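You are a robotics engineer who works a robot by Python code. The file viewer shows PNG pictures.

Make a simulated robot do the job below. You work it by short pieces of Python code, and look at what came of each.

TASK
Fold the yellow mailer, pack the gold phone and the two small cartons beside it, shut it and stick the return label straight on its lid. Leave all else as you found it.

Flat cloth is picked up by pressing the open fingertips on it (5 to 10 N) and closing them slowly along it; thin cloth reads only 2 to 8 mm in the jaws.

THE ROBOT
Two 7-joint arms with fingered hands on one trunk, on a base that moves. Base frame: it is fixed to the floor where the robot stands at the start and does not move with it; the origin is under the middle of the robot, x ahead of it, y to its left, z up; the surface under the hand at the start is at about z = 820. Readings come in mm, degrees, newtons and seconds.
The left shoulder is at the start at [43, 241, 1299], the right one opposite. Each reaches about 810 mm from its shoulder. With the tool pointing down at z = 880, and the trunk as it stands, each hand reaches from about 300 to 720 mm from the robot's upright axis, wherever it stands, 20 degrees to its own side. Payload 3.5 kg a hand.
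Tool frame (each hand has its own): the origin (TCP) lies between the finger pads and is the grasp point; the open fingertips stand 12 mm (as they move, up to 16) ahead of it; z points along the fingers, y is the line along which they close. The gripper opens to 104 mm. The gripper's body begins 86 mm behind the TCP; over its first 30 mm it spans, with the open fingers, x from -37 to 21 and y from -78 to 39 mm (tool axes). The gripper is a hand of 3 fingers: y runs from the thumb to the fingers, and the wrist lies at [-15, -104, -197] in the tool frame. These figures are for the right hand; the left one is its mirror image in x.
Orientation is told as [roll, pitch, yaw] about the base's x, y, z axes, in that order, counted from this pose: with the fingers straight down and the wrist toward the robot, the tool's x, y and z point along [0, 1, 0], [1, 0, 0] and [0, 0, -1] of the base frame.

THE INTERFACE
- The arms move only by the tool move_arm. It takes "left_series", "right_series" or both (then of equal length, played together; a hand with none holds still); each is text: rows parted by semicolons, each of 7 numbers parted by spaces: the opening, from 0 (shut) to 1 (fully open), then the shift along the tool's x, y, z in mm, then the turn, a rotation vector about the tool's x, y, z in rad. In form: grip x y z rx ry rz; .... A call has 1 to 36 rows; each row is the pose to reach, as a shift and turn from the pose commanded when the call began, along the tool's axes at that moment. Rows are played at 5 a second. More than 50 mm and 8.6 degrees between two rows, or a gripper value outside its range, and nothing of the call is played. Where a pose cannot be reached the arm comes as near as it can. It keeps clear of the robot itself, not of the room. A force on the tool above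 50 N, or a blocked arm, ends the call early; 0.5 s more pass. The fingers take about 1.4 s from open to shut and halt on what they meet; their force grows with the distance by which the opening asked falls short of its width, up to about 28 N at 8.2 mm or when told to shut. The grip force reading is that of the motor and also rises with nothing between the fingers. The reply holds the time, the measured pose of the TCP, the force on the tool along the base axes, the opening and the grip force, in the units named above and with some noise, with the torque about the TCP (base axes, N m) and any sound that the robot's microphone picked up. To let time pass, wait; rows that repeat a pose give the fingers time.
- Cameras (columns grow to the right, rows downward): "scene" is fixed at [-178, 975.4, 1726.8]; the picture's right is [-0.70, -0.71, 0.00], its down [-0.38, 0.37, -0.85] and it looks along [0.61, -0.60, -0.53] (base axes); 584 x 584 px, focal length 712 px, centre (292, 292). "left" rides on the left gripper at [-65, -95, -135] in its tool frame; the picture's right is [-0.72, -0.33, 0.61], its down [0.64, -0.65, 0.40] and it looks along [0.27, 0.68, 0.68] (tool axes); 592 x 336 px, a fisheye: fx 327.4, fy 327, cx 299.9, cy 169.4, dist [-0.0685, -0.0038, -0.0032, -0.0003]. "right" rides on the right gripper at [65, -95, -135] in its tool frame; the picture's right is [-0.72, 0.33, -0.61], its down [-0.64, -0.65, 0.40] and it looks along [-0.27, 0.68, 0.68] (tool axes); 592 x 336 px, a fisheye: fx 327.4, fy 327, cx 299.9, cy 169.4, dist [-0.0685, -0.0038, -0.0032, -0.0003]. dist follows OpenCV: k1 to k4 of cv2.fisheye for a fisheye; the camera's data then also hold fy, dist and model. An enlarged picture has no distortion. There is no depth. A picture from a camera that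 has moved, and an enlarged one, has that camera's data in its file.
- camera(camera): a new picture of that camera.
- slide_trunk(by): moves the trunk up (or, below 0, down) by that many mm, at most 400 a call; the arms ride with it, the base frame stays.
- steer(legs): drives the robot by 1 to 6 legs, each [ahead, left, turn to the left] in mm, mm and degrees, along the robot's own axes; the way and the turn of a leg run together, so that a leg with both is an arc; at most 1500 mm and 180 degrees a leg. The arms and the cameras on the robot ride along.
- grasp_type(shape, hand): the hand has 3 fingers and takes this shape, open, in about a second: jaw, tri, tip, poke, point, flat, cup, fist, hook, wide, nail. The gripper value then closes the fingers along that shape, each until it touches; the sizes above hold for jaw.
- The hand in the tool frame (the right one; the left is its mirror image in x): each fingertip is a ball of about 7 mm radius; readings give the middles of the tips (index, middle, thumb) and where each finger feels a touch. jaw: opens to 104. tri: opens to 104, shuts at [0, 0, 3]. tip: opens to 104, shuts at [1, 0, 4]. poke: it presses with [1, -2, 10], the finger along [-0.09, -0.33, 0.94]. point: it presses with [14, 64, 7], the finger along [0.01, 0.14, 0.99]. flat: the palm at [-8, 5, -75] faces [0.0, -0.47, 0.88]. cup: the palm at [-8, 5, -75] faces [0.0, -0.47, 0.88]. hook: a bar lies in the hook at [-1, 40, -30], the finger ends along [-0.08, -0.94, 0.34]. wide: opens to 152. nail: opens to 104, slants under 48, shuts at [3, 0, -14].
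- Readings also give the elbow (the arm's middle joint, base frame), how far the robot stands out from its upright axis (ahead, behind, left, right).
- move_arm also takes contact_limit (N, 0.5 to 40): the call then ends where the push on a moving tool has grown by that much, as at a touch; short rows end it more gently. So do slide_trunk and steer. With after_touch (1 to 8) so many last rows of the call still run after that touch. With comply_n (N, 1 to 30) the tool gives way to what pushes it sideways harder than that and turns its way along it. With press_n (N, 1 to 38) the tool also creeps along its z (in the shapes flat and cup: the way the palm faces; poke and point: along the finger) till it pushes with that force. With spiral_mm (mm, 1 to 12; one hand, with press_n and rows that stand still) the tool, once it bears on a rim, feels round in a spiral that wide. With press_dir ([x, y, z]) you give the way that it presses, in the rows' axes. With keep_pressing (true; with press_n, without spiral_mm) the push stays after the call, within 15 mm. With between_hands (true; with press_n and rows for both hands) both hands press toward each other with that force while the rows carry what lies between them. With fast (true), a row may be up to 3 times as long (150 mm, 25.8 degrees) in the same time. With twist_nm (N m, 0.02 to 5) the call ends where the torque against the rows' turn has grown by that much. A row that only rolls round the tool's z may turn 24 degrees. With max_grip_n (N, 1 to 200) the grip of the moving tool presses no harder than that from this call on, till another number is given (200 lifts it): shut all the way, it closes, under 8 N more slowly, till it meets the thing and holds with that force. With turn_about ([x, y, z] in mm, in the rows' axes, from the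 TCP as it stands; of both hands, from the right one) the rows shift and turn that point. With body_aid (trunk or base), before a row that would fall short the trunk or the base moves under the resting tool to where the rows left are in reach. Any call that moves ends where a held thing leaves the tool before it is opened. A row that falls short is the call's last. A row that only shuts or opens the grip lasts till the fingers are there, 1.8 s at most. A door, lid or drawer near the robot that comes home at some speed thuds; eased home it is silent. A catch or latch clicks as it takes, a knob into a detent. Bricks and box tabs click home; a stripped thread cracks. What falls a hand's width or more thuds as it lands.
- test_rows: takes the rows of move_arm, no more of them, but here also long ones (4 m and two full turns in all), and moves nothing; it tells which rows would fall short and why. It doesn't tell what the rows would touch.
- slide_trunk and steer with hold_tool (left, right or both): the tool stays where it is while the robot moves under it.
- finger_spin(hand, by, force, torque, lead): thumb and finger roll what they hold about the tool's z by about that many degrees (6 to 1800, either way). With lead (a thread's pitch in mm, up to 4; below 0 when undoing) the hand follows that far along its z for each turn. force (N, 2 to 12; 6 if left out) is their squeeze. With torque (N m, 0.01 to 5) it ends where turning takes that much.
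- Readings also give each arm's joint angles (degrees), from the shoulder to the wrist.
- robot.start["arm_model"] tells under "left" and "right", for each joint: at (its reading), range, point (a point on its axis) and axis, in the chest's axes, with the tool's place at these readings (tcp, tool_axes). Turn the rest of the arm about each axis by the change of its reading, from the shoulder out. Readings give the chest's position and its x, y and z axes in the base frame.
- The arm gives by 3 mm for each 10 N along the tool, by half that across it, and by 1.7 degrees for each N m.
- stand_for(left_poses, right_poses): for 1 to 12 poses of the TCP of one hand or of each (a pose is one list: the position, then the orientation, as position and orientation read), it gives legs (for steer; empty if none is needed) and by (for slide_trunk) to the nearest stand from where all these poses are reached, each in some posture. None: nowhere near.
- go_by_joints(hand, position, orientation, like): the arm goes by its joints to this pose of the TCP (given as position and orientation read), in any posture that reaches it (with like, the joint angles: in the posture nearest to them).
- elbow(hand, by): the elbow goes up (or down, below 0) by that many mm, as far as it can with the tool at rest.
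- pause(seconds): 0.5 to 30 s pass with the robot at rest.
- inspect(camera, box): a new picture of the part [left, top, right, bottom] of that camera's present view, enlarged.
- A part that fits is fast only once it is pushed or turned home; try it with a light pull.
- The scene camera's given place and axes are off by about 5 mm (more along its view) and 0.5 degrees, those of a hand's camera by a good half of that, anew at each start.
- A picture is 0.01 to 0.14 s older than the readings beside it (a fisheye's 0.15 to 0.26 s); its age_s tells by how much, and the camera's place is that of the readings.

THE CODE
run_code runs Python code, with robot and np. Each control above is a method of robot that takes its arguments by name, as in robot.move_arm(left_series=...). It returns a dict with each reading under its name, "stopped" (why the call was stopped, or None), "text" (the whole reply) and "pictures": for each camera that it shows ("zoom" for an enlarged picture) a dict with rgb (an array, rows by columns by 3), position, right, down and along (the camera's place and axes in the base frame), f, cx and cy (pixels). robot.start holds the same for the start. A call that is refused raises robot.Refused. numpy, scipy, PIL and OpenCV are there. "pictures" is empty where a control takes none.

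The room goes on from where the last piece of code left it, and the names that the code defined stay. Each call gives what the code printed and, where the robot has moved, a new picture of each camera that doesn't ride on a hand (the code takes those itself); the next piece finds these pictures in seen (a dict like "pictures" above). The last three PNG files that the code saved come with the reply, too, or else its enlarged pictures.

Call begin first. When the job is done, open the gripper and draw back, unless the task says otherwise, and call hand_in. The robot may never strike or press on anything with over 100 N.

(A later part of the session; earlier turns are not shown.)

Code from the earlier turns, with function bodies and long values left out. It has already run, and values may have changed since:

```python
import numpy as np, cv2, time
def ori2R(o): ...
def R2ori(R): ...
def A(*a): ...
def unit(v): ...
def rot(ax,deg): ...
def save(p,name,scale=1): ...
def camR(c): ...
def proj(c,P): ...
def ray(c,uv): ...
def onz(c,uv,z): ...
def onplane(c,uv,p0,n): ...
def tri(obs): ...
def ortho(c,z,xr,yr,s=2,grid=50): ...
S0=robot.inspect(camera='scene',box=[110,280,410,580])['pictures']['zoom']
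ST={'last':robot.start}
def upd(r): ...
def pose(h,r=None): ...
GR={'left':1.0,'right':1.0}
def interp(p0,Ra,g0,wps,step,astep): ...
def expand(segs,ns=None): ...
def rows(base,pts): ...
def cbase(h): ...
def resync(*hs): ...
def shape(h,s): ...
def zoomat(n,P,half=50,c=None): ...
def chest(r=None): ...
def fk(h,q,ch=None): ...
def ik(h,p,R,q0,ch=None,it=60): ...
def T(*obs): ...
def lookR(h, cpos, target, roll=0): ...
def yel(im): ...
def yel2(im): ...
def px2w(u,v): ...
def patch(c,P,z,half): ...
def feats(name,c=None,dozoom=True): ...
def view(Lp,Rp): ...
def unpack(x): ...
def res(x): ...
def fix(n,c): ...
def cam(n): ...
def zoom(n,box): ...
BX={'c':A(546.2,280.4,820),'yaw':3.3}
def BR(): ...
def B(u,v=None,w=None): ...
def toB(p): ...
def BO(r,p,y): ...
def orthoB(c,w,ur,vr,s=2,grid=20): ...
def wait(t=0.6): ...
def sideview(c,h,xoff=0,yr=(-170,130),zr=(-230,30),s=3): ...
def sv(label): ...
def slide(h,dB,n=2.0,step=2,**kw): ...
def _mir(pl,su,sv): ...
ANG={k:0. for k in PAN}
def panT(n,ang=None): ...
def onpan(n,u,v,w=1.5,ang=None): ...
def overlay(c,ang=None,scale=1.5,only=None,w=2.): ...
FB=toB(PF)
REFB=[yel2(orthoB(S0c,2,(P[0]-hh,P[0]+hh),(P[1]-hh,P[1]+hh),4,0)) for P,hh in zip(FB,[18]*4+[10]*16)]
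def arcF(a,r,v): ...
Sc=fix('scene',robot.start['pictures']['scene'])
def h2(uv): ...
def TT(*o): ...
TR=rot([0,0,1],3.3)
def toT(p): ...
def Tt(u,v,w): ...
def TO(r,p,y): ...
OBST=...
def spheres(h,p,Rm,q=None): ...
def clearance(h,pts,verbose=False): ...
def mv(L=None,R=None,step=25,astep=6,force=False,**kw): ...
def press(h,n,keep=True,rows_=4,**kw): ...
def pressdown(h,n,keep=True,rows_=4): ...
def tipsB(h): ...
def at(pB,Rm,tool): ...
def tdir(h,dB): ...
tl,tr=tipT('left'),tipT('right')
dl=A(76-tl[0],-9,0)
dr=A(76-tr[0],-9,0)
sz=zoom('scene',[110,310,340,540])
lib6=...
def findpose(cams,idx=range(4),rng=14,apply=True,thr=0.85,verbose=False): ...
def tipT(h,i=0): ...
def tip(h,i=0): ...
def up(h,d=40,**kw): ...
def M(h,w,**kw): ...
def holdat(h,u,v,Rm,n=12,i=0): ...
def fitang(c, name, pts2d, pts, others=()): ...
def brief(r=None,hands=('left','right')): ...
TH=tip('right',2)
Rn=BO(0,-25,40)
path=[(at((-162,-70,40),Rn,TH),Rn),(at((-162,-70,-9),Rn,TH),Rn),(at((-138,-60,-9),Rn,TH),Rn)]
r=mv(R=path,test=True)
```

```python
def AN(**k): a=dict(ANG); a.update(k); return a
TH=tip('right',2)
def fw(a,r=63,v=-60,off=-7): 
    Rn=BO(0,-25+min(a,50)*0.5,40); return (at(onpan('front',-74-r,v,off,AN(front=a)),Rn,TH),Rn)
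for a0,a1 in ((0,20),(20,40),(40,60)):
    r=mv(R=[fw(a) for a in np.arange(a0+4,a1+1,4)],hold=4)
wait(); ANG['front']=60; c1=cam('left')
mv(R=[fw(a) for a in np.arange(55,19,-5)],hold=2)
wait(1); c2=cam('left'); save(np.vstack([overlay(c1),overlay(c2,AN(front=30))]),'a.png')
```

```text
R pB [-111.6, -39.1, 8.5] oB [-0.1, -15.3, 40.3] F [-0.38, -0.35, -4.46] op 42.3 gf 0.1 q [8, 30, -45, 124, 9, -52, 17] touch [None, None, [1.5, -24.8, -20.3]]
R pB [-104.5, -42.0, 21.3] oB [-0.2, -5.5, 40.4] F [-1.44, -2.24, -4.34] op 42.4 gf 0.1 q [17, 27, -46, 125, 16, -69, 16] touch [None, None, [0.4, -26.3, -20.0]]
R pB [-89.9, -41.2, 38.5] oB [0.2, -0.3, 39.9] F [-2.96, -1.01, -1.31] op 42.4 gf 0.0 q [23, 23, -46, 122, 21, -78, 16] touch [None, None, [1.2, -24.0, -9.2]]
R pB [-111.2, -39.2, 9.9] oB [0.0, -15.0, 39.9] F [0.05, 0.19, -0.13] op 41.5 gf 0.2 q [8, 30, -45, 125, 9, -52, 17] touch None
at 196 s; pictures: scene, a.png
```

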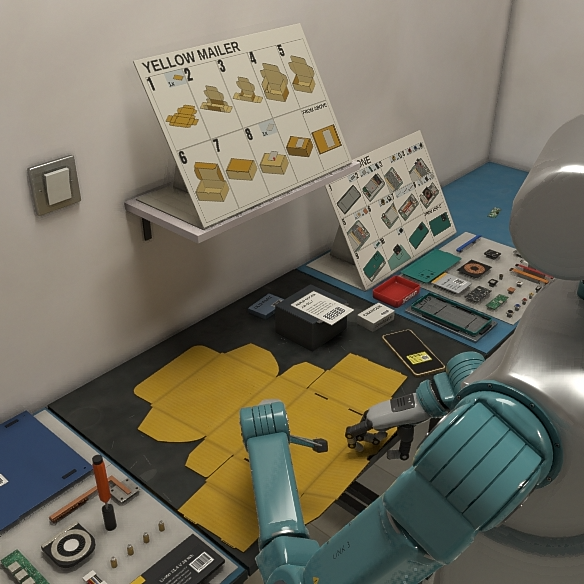

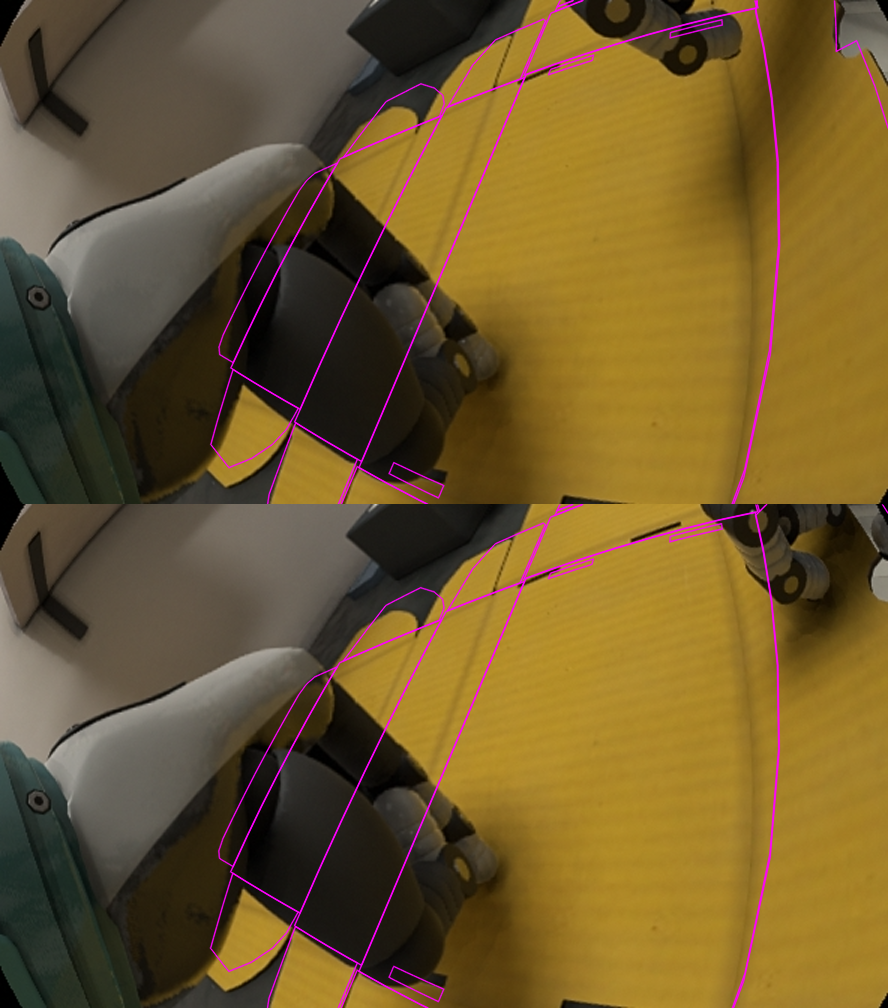

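```python
# rotate guess about the left finger
f=B(25,61,0); BX['c']=f+rot([0,0,1],5)@(BX['c']-f); BX['yaw']+=5
sz=zoom('scene',[120,320,384,584]); cl=cam('left'); cr=cam('right')
findpose([sz,cl,cr],idx=[0,1,2,3,6,7,8,9,10,11,12],rng=20)
ANG['front']=30
save(overlay(sz),'a.png'); save(overlay(cr,scale=2),'b.png'); print(tipsB('right'))
```

```text
shift [ 7.1 -5.3] turn 0.95 ids [ 2.  6.  8.  9. 10. 11. 12.  2.  3. 12.] of 11 res [0.3 0.3 0.5 0.4 0.4 0.1 0.4 0.7 0.8 0.7]
box T [-58.4  -6.8   0. ] 9.29
[[-107.7   -6.2   31. ]
 [-135.1  -36.3   54. ]
 [-153.8  -36.    17.9]]
at 196 s; pictures: a.png, b.png
```

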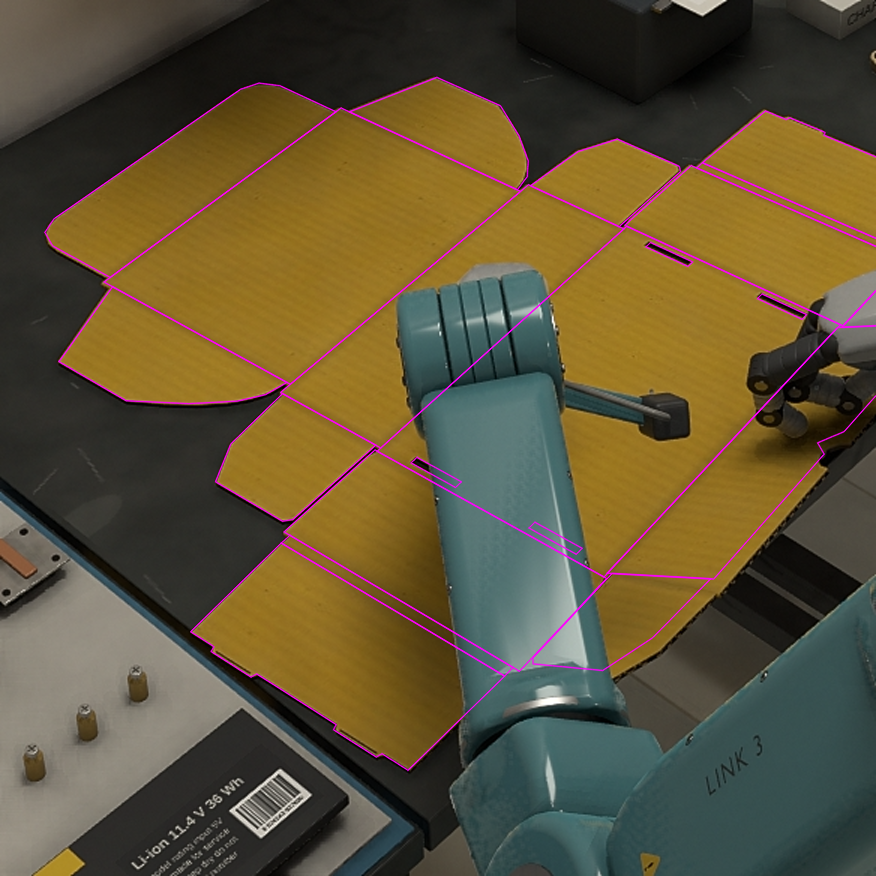

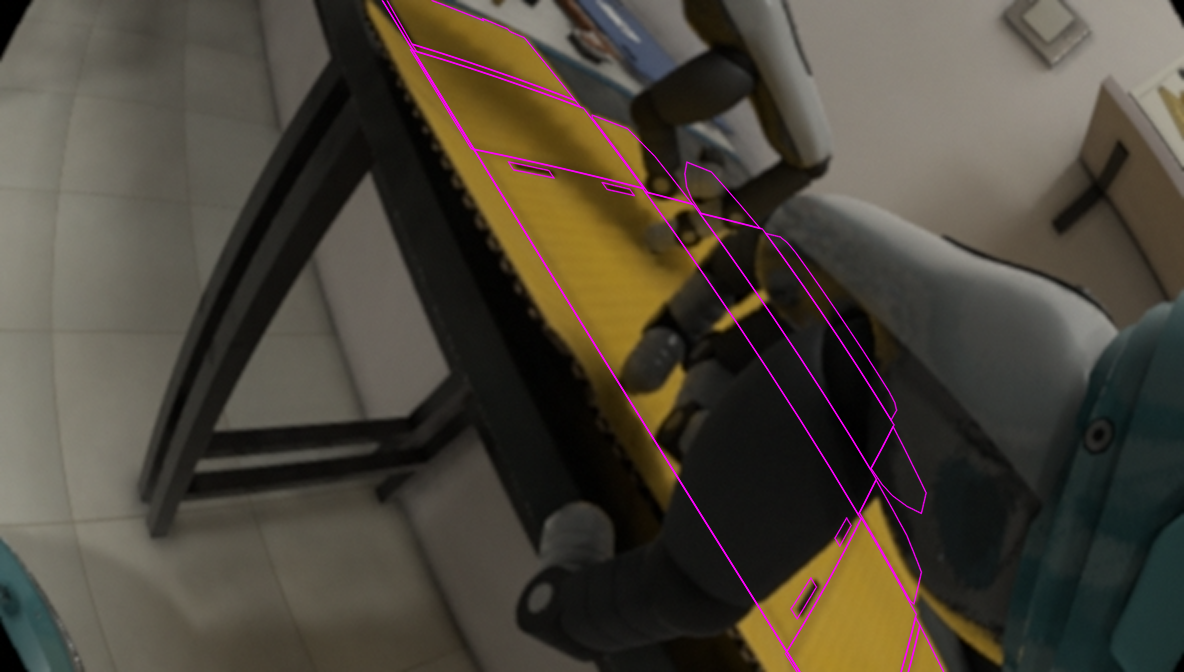

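```python
ANG['front']=21
resync(); p,Rm=pose('right')
mv(R=[(p+BR()@A(-12,0,4),None),(p+BR()@A(-12,-20,70),None)],quiet=True)
up('left',60); shape('right','poke'); 
PL=A(-2,0,3); PR=A(2,1,3.6)
Rl=BO(0,-15,-14); Rr=BO(0,-15,6)
mv(L=[(at((60,110,80),Rl,PL),Rl),(at((157,146,25),Rl,PL),Rl)],R=[(at((0,-140,100),Rr,PR),Rr),(at((157,-146,25),Rr,PR),Rr)])
r=mv(L=(at((157,146,2),Rl,PL),Rl),step=3,contact_limit=2); print(tipsB('left')[0])
r=mv(R=(at((157,-146,2),Rr,PR),Rr),step=3,contact_limit=2); print(tipsB('right')[0])
wait(); save(np.vstack([overlay(cam('left')),overlay(cam('right'))]),'a.png')
```

```text
!! off left 12.0 mm 0.9 deg
L pB [158.2, 147.3, 29.9] oB [-0.1, -14.9, -14.3] F [1.2, -0.4, -0.3] op 0.0 gf 0.0 q [35, 12, -27, 82, 7, -53, 21] touch None
R pB [157.6, -147.6, 27.4] oB [0.1, -15.1, 6.5] F [0.8, 1.1, -0.3] op 0.1 gf 0.1 q [44, 14, -34, 70, 16, -46, 18] touch None
STOPPED: stopped in row 8 (left hand): the force on the tool changed by as much as was asked; the commanded pose now li
L pB [156.8, 146.6, 10.7] oB [-0.1, -15.0, -14.3] F [0.3, 0.5, 0.3] op 0.0 gf 0.0 q [34, 12, -27, 79, 6, -49, 21] touch [[-5.9, 3.8, 10.7], None, None]
[157.9 144.7   7.8]
STOPPED: stopped in row 8 (right hand): the force on the tool changed by as much as was asked; the commanded pose now l
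R pB [155.9, -148.1, 9.3] oB [0.1, -15.2, 6.5] F [-0.5, -0.3, 0.4] op 0.1 gf 0.0 q [43, 13, -34, 67, 16, -42, 17] touch [[4.4, 3.4, 11.2], None, None]
[ 157.1 -145.7    6.2]
at 208 s; pictures: scene, a.png
```

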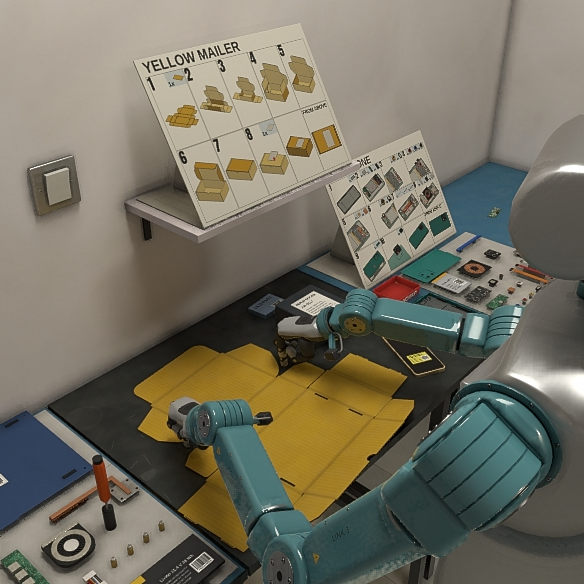

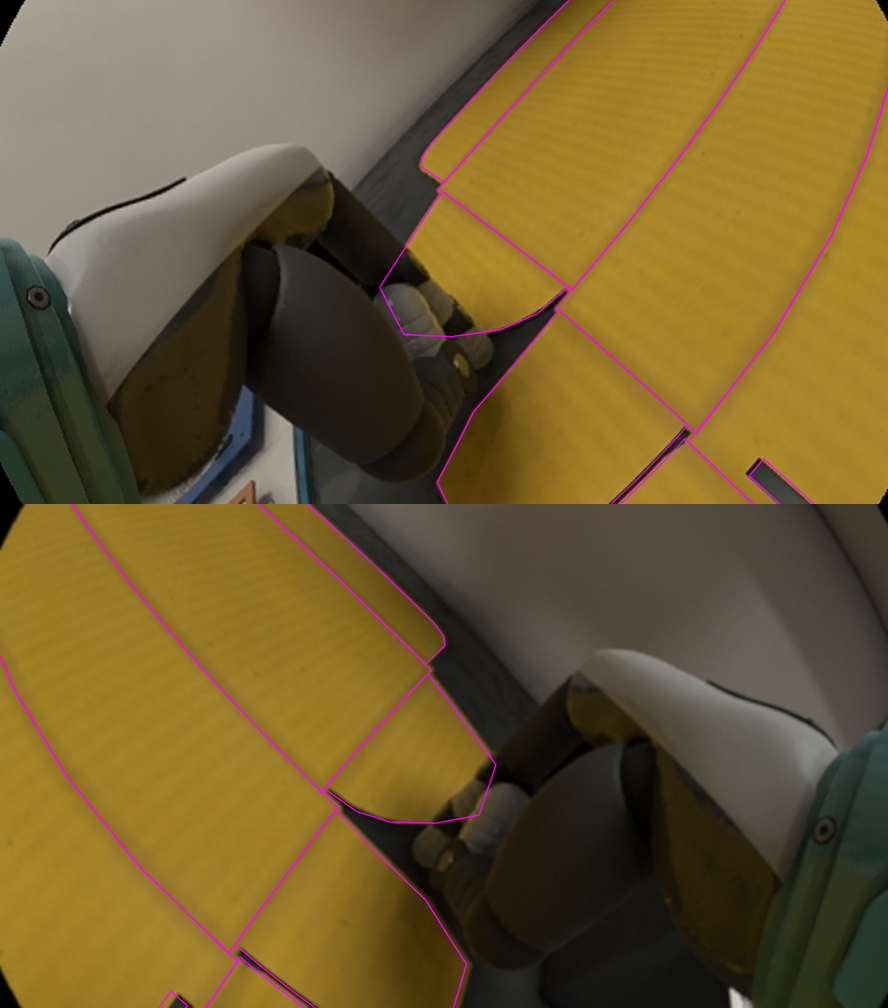

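```python
resync(); tl,tr=tipT('left'),tipT('right'); print(tl,tr)
dl=A(20-tl[0],-12,0); dr=A(20-tr[0],-12,0)
r=mv(L=(pose('left')[0]+TR@dl,None),R=(pose('right')[0]+TR@dr,None),step=4,press_n=2,press_dir=tdir('left',(0,0,-1)))
print(tipT('left'),tipT('right'))
mv(L=(pose('left')[0]+A(3,0,70),None),R=(pose('right')[0]+A(3,0,90),None),quiet=True)
BX['c']=Tt(-126,0,0); BX['yaw']=3.3
mv(L=(B(0,110,90),BO(0,10,-40)),R=(B(60,-150,120),BO(0,10,35)),quiet=True)
wait(); sz=zoom('scene',[120,320,384,584]); cl=cam('left'); cr=cam('right')
findpose([sz,cl,cr],idx=[0,1,2,3,6,7,8,9,10,11,12],rng=16)
save(np.vstack([overlay(cl),overlay(cr)]),'a.png'); save(overlay(sz),'b.png')
```

```text
[ 83.63906277 153.60958742   7.69291277] [ 113.18409155 -135.32082252    6.18013625]
L pB [92.0, 142.5, 9.2] oB [-0.1, -15.0, -14.3] F [0.2, 0.4, 1.6] op 0.0 gf 0.1 q [23, 13, -27, 95, 0, -55, 24] touch [[-4.4, -2.7, 7.4], None, None]
R pB [62.3, -149.5, 8.5] oB [-0.0, -15.2, 6.4] F [1.8, 0.4, 1.5] op 0.1 gf 0.0 q [26, 21, -31, 95, 10, -51, 24] touch [[4.0, 1.3, 8.9], None, None]
[ 17.18519959 142.7189512    5.98791203] [  20.09412107 -146.48750539    5.37625743]
shift [-2.4 -2.2] turn 0.44 ids [ 2.  9. 11. 12.  1.  2.  3. 10.  1.  2.  3.] of 12 res [0.4 0.5 0.4 0.3 0.3 0.6 0.6 0.8 0.5 1.  1. ]
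box T [-128.4   -2.2    0. ] 3.74
at 218 s; pictures: scene, a.png, b.png
```

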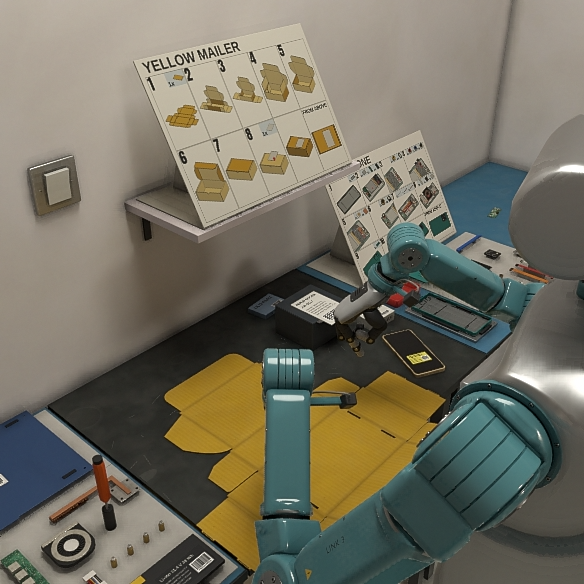

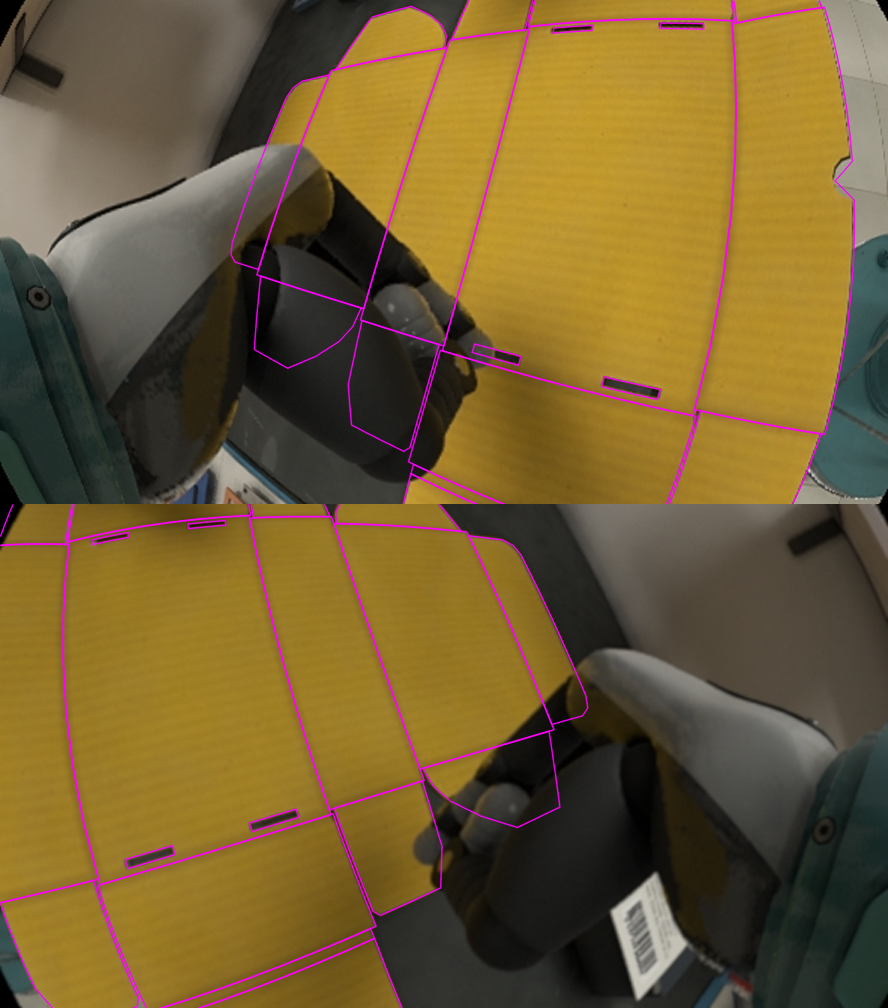

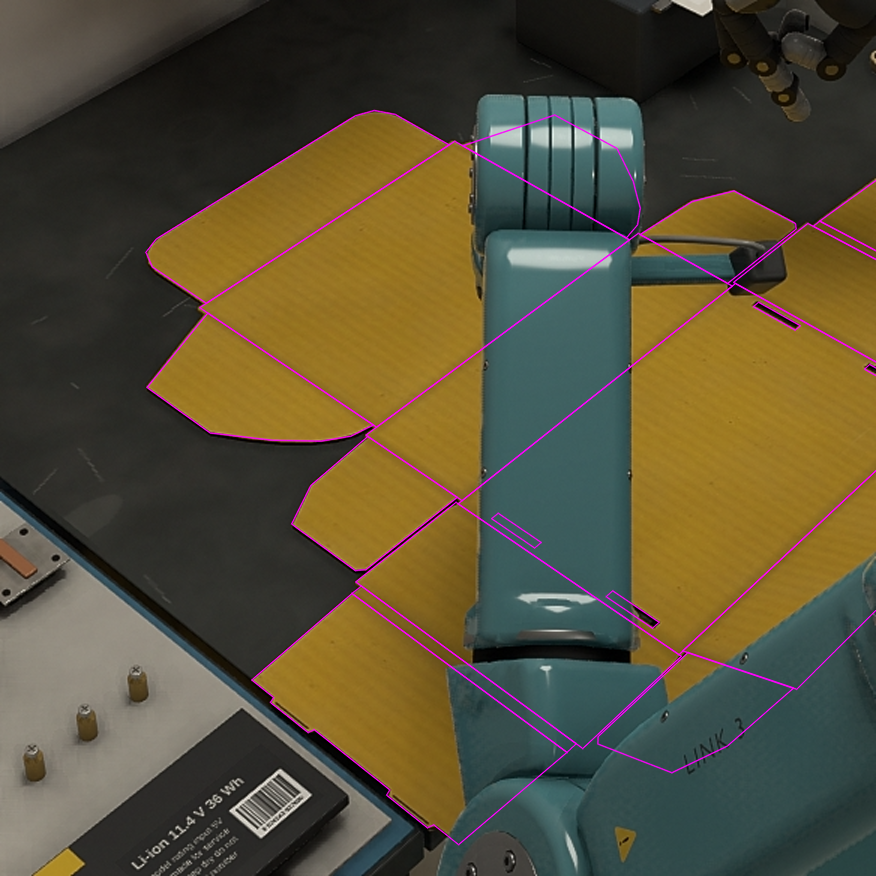

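```python
lib7=r'''
def fingers(h):
    sx=1 if h=='right' else -1; t=np.array(ST['last'][h+'_fingertips']); out=[]
    for base,tp in zip((A(8*sx,30,-72),A(-12*sx,31,-74),A(3*sx,-28,-88)),t):
        for k in (.33,.66,1.): out.append((base+(tp-base)*k,9 if k<1 else 7.5))
    return out
def spheres(h,p,Rm,q=None):
    sx=1 if h=='right' else -1
    S=[((-3,24,-82),18),((-3,0,-98),25),((-5,-30,-112),28),((-8,-55,-128),38),((-12,-80,-163),46),((-15,-104,-197),50),((65,-95,-138),22),((35,-85,-150),15)]
    out=[(p+Rm@A(a[0]*sx,a[1],a[2]),r,i) for i,(a,r) in enumerate(S)]
    if q is not None:
        pts=fk(h,q)[2]
        for t in (.25,.5,.75,1): out.append((pts[5]+(pts[3]-pts[5])*t,45 if t<1 else 60,'arm'))
    return out
def fcheck(h,wps,skip=('table',)):
    pts=expand(interp(*cbase(h),GR[h],wps if isinstance(wps,list) else [wps],8,4)); worst={}
    for k,(p,Rm,g) in enumerate(pts):
        for i,(c,r) in enumerate(fingers(h)):
            t=toT(p+Rm@c)
            for n,(lo,hi) in OBST.items():
                if n in skip: continue
                d=np.linalg.norm(np.maximum(np.maximum(A(*lo)-t,t-A(*hi)),0))-r
                if d<worst.get(n,(25,))[0]: worst[n]=(round(d),i,k)
    print('  [fingers]',h,worst); return worst
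'''
open('lib7.py','w').write(lib7); exec(lib7)
shape('right','flat'); wait(0.8); print(ST['last']['right_fingertips'])
MT=tip('right',1); Rs=BO(0,8,60)
p1=(at((228,-186,70),Rs,MT),Rs); p2=(at((228,-186,18),Rs,MT),Rs); p3=(at((245,-150,18),Rs,MT),Rs)
fcheck('right',[p1,p2,p3]); mv(R=[p1,p2,p3],test=True)
Rl=BO(0,0,-55); PL=tip('left')
mv(L=[(at((-112,25,50),Rl,PL),Rl),(at((-112,25,5),Rl,PL),Rl)],test=True)
```

```text
[[11.1, 92.6, -19.7], [-11.8, 106.0, -19.7], [39.7, 55.8, -47.3]]
  [fingers] right {'dispenser': (-4, 4, 23), 'label': (-3, 3, 27)}
  [chk] right {'label': (-2, 0, 8), 'dispenser': (7, 0, 9)} reach 557 ikerr 0.1 [ 58.  21. -33.  46.  62. -73. -58.]
every row is in reach
right fingertips at the last pose, as now bent (base frame): [[646.0, 135.0, 840.0], [671.0, 137.0, 837.0], [605.0, 119.0, 872.0]]
  [chk] left {} reach 329 ikerr 0.0 [ 12.  21. -48. 126.  18. -76.   2.]
every row is in reach
left fingertips at the last pose, as now bent (base frame): [[305.0, 287.0, 825.0], [312.0, 298.0, 875.0], [301.0, 288.0, 869.0]]
at 220 s; pictures: scene
```

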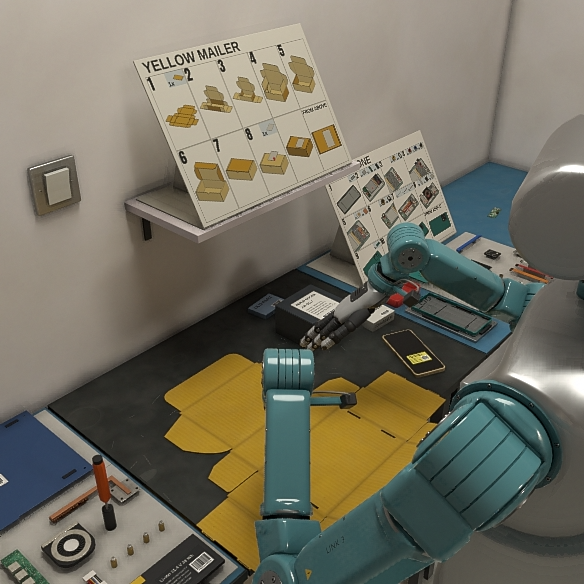

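```python
for yaw,pit in ((45,10),(35,10),(40,20)):
    Rs=BO(0,pit,yaw)
    p1=(at((208,-180,80),Rs,MT),Rs); p2=(at((208,-180,18),Rs,MT),Rs); p3=(at((242,-146,18),Rs,MT),Rs)
    print(yaw,pit); fcheck('right',[p1,p2,p3]); mv(R=[p1,p2,p3],test=True)
    print([toB(p2[0]+Rs@c).round().tolist() for c,r in fingers('right')])
```

```text
45 10
  [fingers] right {'dispenser': (19, 3, 28), 'label': (16, 3, 22)}
  [chk] right {'label': (20, 0, 8), 'dispenser': (24, 0, 9)} reach 517 ikerr 0.0 [ 49.  24. -33.  67.  51. -73. -29.]
every row is in reach
right fingertips at the last pose, as now bent (base frame): [[643.0, 146.0, 841.0], [668.0, 141.0, 837.0], [600.0, 141.0, 874.0]]
[[159.0, -200.0, 62.0], [171.0, -187.0, 42.0], [182.0, -173.0, 20.0], [178.0, -211.0, 63.0], [193.0, -196.0, 41.0], [208.0, -180.0, 18.0], [122.0, -228.0, 91.0], [131.0, -202.0, 72.0], [140.0, -175.0, 54.0]]
35 10
  [fingers] right {'dispenser': (22, 5, 21), 'label': (24, 3, 20)}
  [chk] right {} reach 496 ikerr 0.0 [ 46.  23. -33.  75.  44. -73. -14.]
every row is in reach
right fingertips at the last pose, as now bent (base frame): [[644.0, 150.0, 841.0], [668.0, 141.0, 837.0], [602.0, 153.0, 874.0]]
[[156.0, -191.0, 62.0], [170.0, -180.0, 42.0], [184.0, -169.0, 20.0], [173.0, -205.0, 63.0], [190.0, -193.0, 41.0], [208.0, -180.0, 18.0], [115.0, -213.0, 91.0], [128.0, -188.0, 72.0], [142.0, -163.0, 54.0]]
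40 20
  [fingers] right {'dispenser': (20, 4, 22), 'label': (21, 3, 20)}
  [chk] right {} reach 525 ikerr 0.0 [ 56.  20. -38.  63.  46. -82. -19.]
every row is in reach
right fingertips at the last pose, as now bent (base frame): [[644.0, 148.0, 843.0], [668.0, 141.0, 837.0], [606.0, 152.0, 881.0]]
[[164.0, -190.0, 70.0], [174.0, -180.0, 47.0], [184.0, -171.0, 23.0], [181.0, -202.0, 69.0], [195.0, -191.0, 44.0], [208.0, -180.0, 18.0], [129.0, -212.0, 106.0], [137.0, -189.0, 84.0], [146.0, -165.0, 61.0]]
at 220 s; pictures: scene
```

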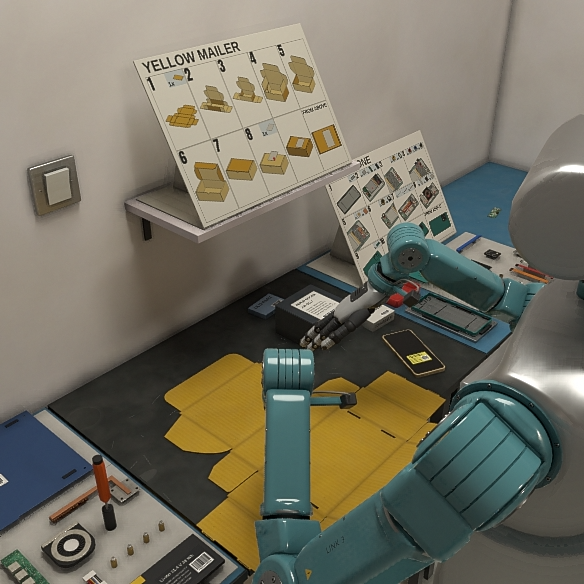

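```python
Rs=BO(0,8,48)
mv(R=[(at((208,-180,90),Rs,MT),Rs),(at((210,-181,18),Rs,MT),Rs)],step=15)
mv(L=[(at((-112,25,60),Rl,PL),Rl),(at((-112,25,32),Rl,PL),Rl)],quiet=True)
r=mv(L=(at((-113,25,7),Rl,PL),Rl),step=2.5,hold=3); print(tipsB('left')[0])
wait(); save(cam('right'),'a.png',2); save(zoom('scene',[150,300,400,550]),'b.png',1.5)
```

```text
[chk] right {'label': (24, 0, 7)} reach 498 ikerr 0.0 [ 43.  31. -29.  74.  57. -73. -35.]
R pB [128.4, -253.3, 14.9] oB [0.1, 8.2, 47.9] F [-0.1, 0.0, -1.2] op 0.1 gf 0.0 q [43, 31, -29, 74, 57, -73, -34] touch None
L pB [-110.2, 25.6, 10.1] oB [-0.1, 0.0, -54.7] F [0.13, -0.39, 2.09] op 0.0 gf 0.1 q [12, 21, -48, 127, 18, -76, 3] touch [[-5.3, 2.8, 11.8], None, None]
[-111.1   24.5    6.2]
at 229 s; pictures: scene, a.png, b.png
```

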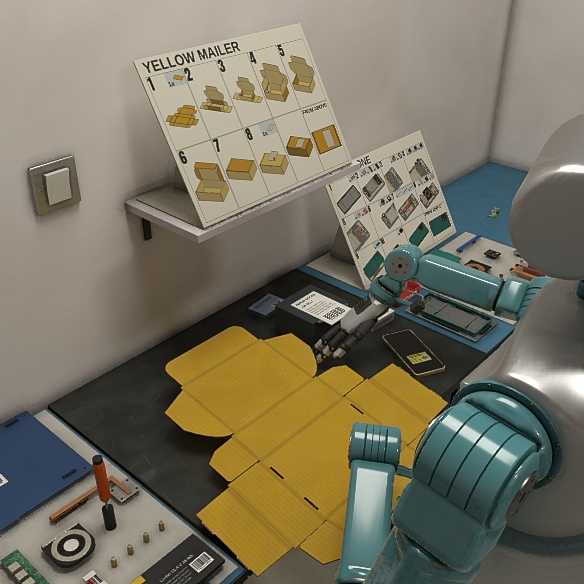

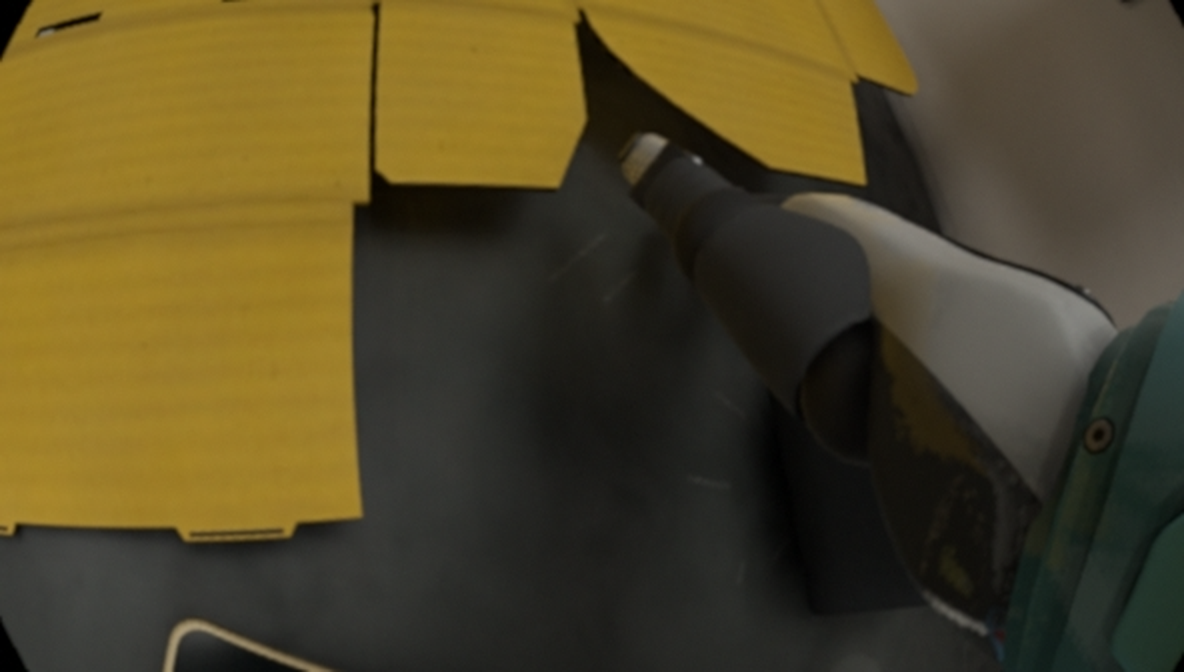

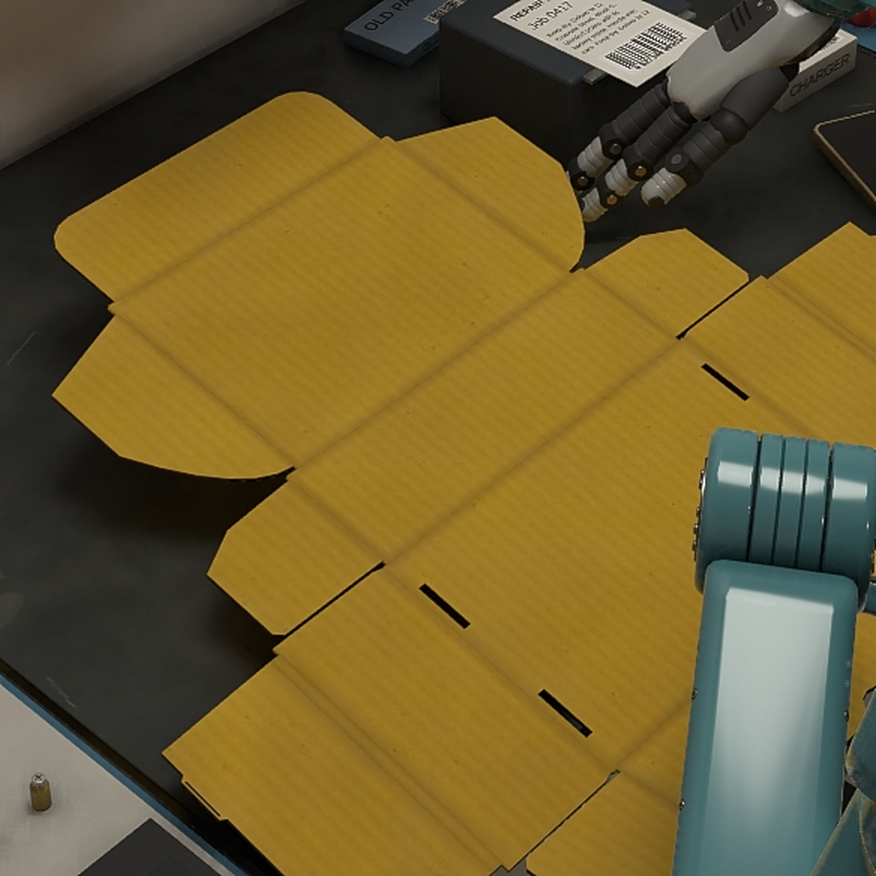

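```python
cr=cam('right'); sz=zoom('scene',[150,300,400,550])
def px(uv,k): return (np.array(uv,float)+.5)/k-.5
def triB(*o):
    P,e=tri([(c,px(uv,k)) for c,uv,k in o]); return toB(P).round(1),e
print('dust far corner',triB((cr,(866,184),2),(sz,(495,117),1.5)))
print('dust near corner',triB((cr,(768,168),2),(sz,(553,157),1.5)))
print('ear corner',triB((cr,(557,188),2),(sz,(684,229),1.5)))
print(tipsB('right'))
```

```text
dust far corner (array([ 251.8, -169.7,   61.2]), [1.0, 1.0])
dust near corner (array([ 204.3, -168.5,   51.8]), [2.3, 2.3])
ear corner (array([ 120.3, -183.9,   36.6]), [0.6, 0.6])
[[ 184.1 -175.9   22.4]
 [ 208.8 -182.3   19. ]
 [ 140.  -181.7   53.5]]
at 229 s; pictures: 321_zoom.png
```

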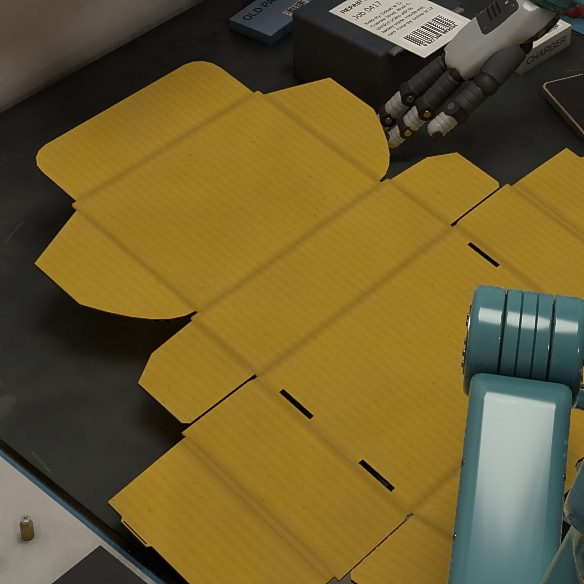

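```python
mv(R=(at((236,-151,16),Rs,MT),Rs),step=8,contact_limit=3)
mv(L=(at((-112,25,40),Rl,PL),Rl),step=4,quiet=True)
Rh=BO(0,-20,-25)
mv(L=[(at((-80,0,70),Rh,PL),Rh),(at((-5,-55,45),Rh,PL),Rh)],quiet=True)
t=tip('left'); r=mv(L=(at((-5,-55,2),Rh,t),Rh),step=3,contact_limit=5)
r=pressdown('left',20); brief(r); print(tipsB('left')[0])
wait(); sz=zoom('scene',[150,300,400,550]); cr=cam('right'); cl=cam('left')
findpose([sz,cl,cr],idx=[0,1,2,3,6,7,8],rng=16)
ANG['back']=12
save(overlay(cr,scale=2),'a.png'); save(overlay(sz),'b.png')
```

```text
[chk] right {'label': (16, 0, 0), 'dispenser': (25, 0, 1)} reach 518 ikerr 0.0 [ 48.  25. -32.  66.  55. -71. -35.]
R pB [154.6, -224.5, 11.3] oB [0.1, 8.2, 47.9] F [-1.1, -0.8, 0.2] op 0.1 gf 0.1 q [48, 25, -32, 66, 54, -72, -35] touch None
!! off left 113.7 mm 20.6 deg
STOPPED: stopped in row 6 (left hand): the force on the tool changed by as much as was asked; the commanded pose now li
L pB [-12.6, -48.1, 11.4] oB [-0.4, -19.8, -25.6] F [-1.3, 0.4, 4.5] op 0.0 gf 0.0 q [9, 4, -50, 108, -21, -56, 31] touch [[-5.9, 4.2, 11.3], None, None]
L pB [-9.8, -48.0, 11.6] oB [-0.3, -21.1, -25.3] F [-1.84, 1.77, 15.03] op 0.0 gf 0.0 q [8, 4, -50, 108, -23, -54, 32] touch [[-4.0, 4.2, 11.1], None, None]
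R pB [151.9, -222.7, 10.6] oB [0.1, 8.3, 48.0] F [-0.15, -0.3, 0.23] op 0.2 gf 0.1 q [48, 25, -32, 66, 54, -72, -35] touch None
[ -7.  -51.    8.8]
shift [-1.   8.2] turn 5.22 ids [0. 1. 2. 3. 2.] of 5 res [0.1 0.2 0.3 0.8 1. ]
box T [-129.5    6.     0. ] 8.96
at 246 s; pictures: scene, a.png, b.png
```

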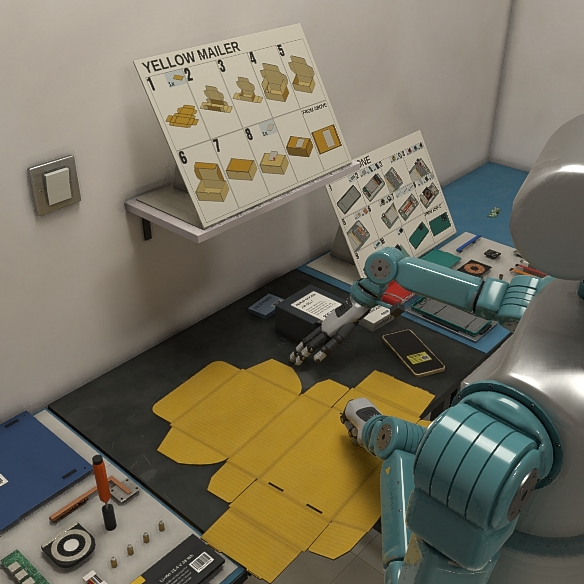

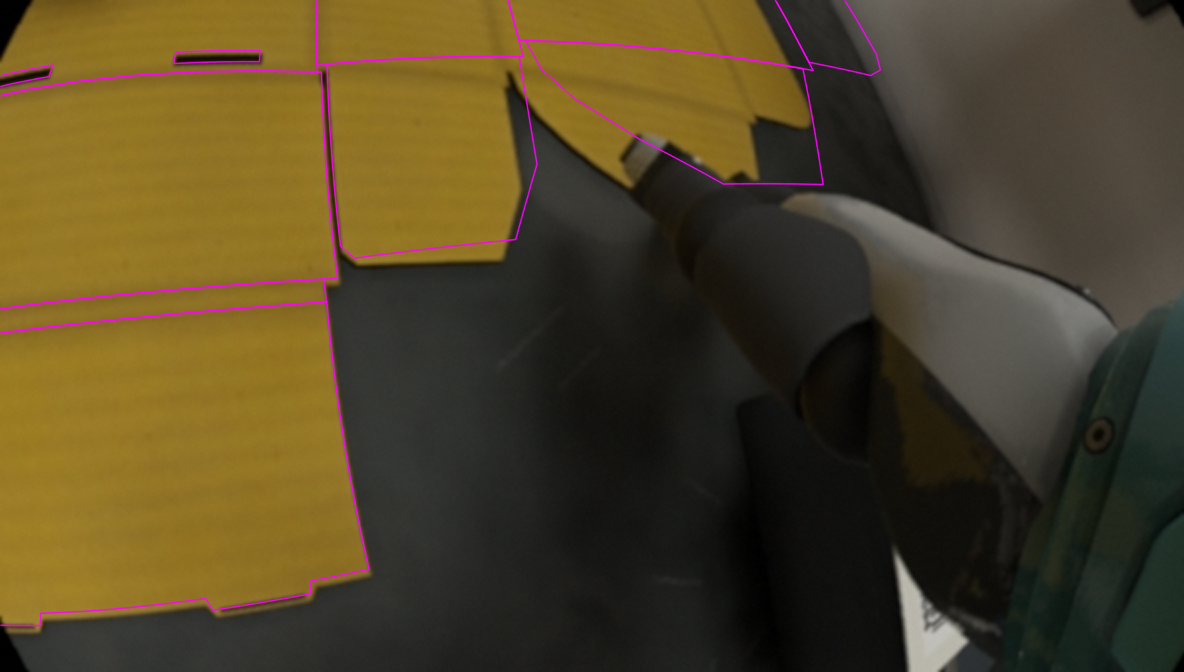

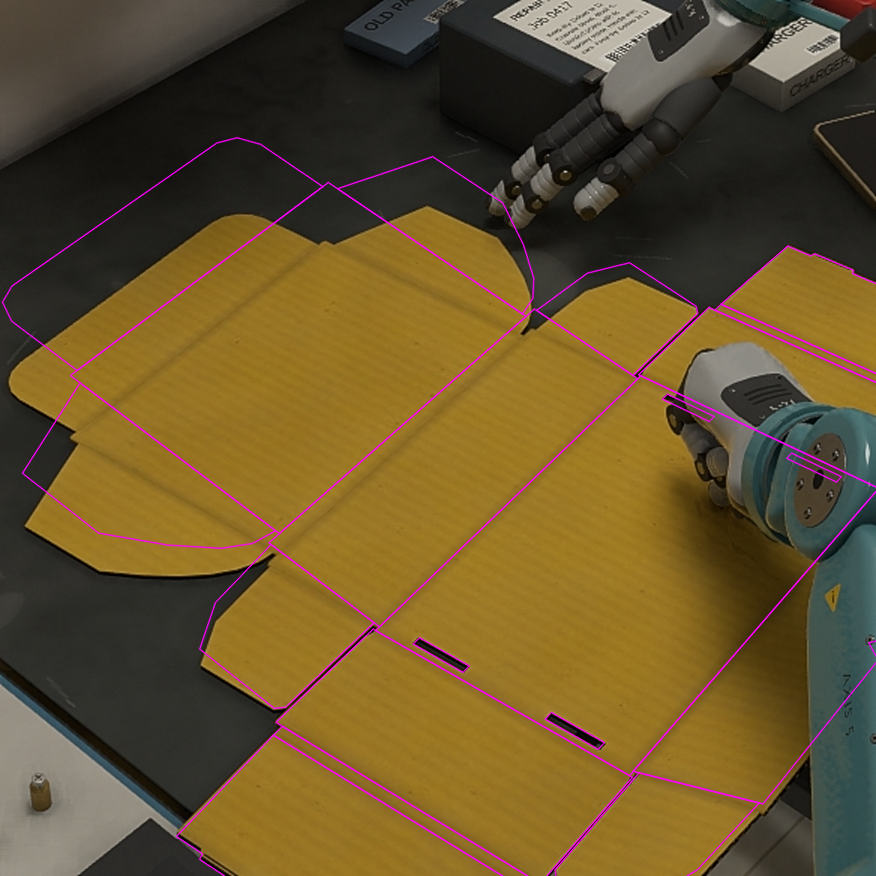

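```python
ANG['back']=0
save(zoom('scene',[120,470,300,584]),'a.png',1.5)
print([toT(B(onpan('innerL',u,v))).round(1).tolist() for u,v in ((68.5,263.5),(52,266.5),(-52,266.5),(-68.5,263.5))])
print([toT(B(onpan('innerR',u,-v))).round(1).tolist() for u,v in ((68.5,263.5),(-68.5,263.5))])
```

```text
[[-87.3, 275.0, 1.5], [-104.0, 276.3, 1.5], [-207.5, 266.1, 1.5], [-223.6, 261.5, 1.5]]
[[-35.3, -249.4, 1.5], [-171.7, -263.0, 1.5]]
at 246 s; pictures: a.png
```

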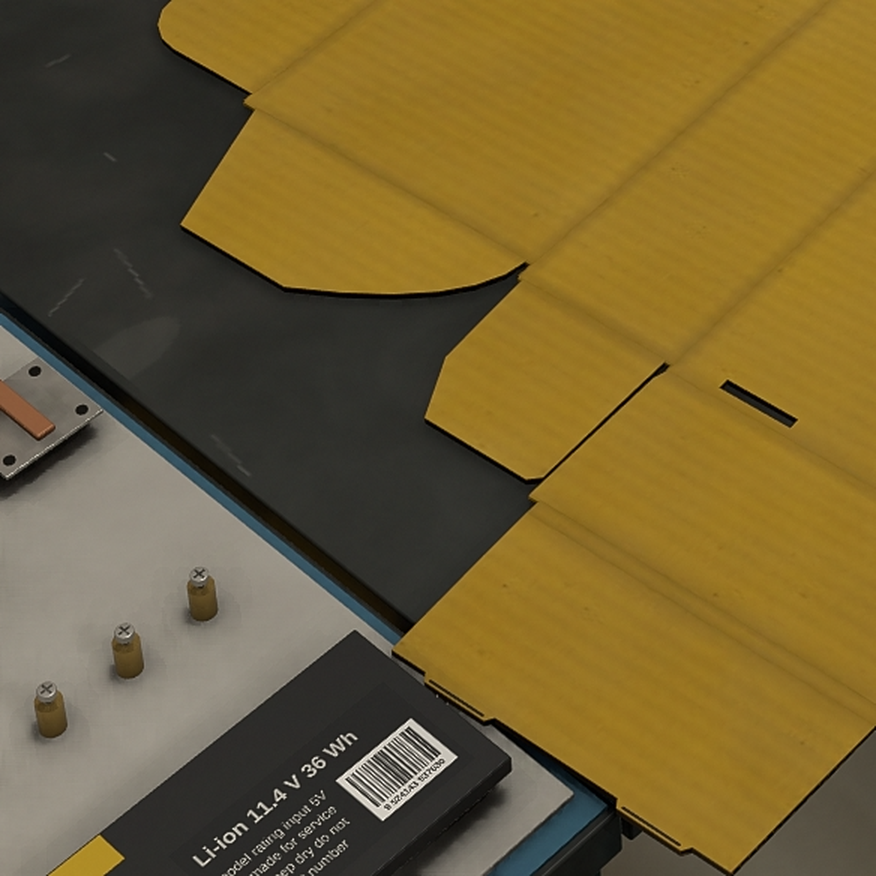

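```python
a=ortho(fix('scene',S0),828,(330,560),(520,680),3,0); zz=zoom('scene',[100,470,300,584]); b=ortho(zz,828,(330,560),(520,680),3,0)
a0=ortho(Sc,828,(330,560),(520,680),3,0)
save(np.hstack([a,b]),'a.png')
mv(R=(pose('right')[0]+TR@A(-30,0,110),None),quiet=True)
up('left',70)
Rl=BO(0,-15,-20); PL=tip('left')
mv(L=[(at((60,60,90),Rl,PL),Rl),(at((235,182,25),Rl,PL),Rl)])
r=mv(L=(at((235,182,2),Rl,PL),Rl),step=3,contact_limit=2,quiet=True); print(tipsB('left')[0])
d=tipsB('left')[0][1]-173+34
r=mv(L=(pose('left')[0]+BR()@A(0,-d,0),None),step=3,press_n=2,press_dir=tdir('left',(0,0,-1)))
up('left',60)
BX['c']=Tt(-129,-4,0); BX['yaw']=3.5
mv(L=(B(40,110,90),BO(0,10,-40)),quiet=True)
wait(); sz=zoom('scene',[120,320,384,584]); cl=cam('left'); cr=cam('right')
findpose([sz,cl,cr],idx=[0,1,2,3,6,7,8,9,10,11,12],rng=16)
save(np.vstack([overlay(cl),overlay(cr)]),'b.png')
```

```text
!! off left 11.3 mm 1.4 deg
L pB [240.7, 185.1, 26.9] oB [0.0, -15.0, -20.3] F [0.6, 0.7, 0.5] op 0.0 gf 0.0 q [39, 25, -32, 78, 26, -44, 12] touch None
STOPPED: stopped in row 8 (left hand): the force on the tool changed by as much as was asked; the commanded pose now li
L pB [237.5, 184.9, 9.2] oB [0.1, -15.1, -20.2] F [-0.7, 1.0, 0.8] op 0.0 gf 0.0 q [38, 24, -33, 76, 26, -42, 12] touch [[-3.9, 3.0, 11.4], None, None]
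[237.7 183.2   6.7]
L pB [236.8, 140.3, 10.0] oB [0.1, -15.1, -20.2] F [-0.6, 1.6, 2.0] op 0.0 gf 0.1 q [39, 18, -33, 74, 19, -43, 16] touch [[-5.5, 2.2, 10.9], None, None]
shift [-8.3 -4.2] turn 0.02 ids [ 2.  9. 11. 12.  0.  1.  2.  3. 10.  2.  3.  8. 10. 12.] of 14 res [0.2 0.4 0.2 0.5 0.2 0.4 0.8 1.1 2.9 0.5 0.9 0.7 0.9 0.5]
box T [-137.3   -8.3    0. ] 3.52
at 262 s; pictures: scene, a.png, b.png
```

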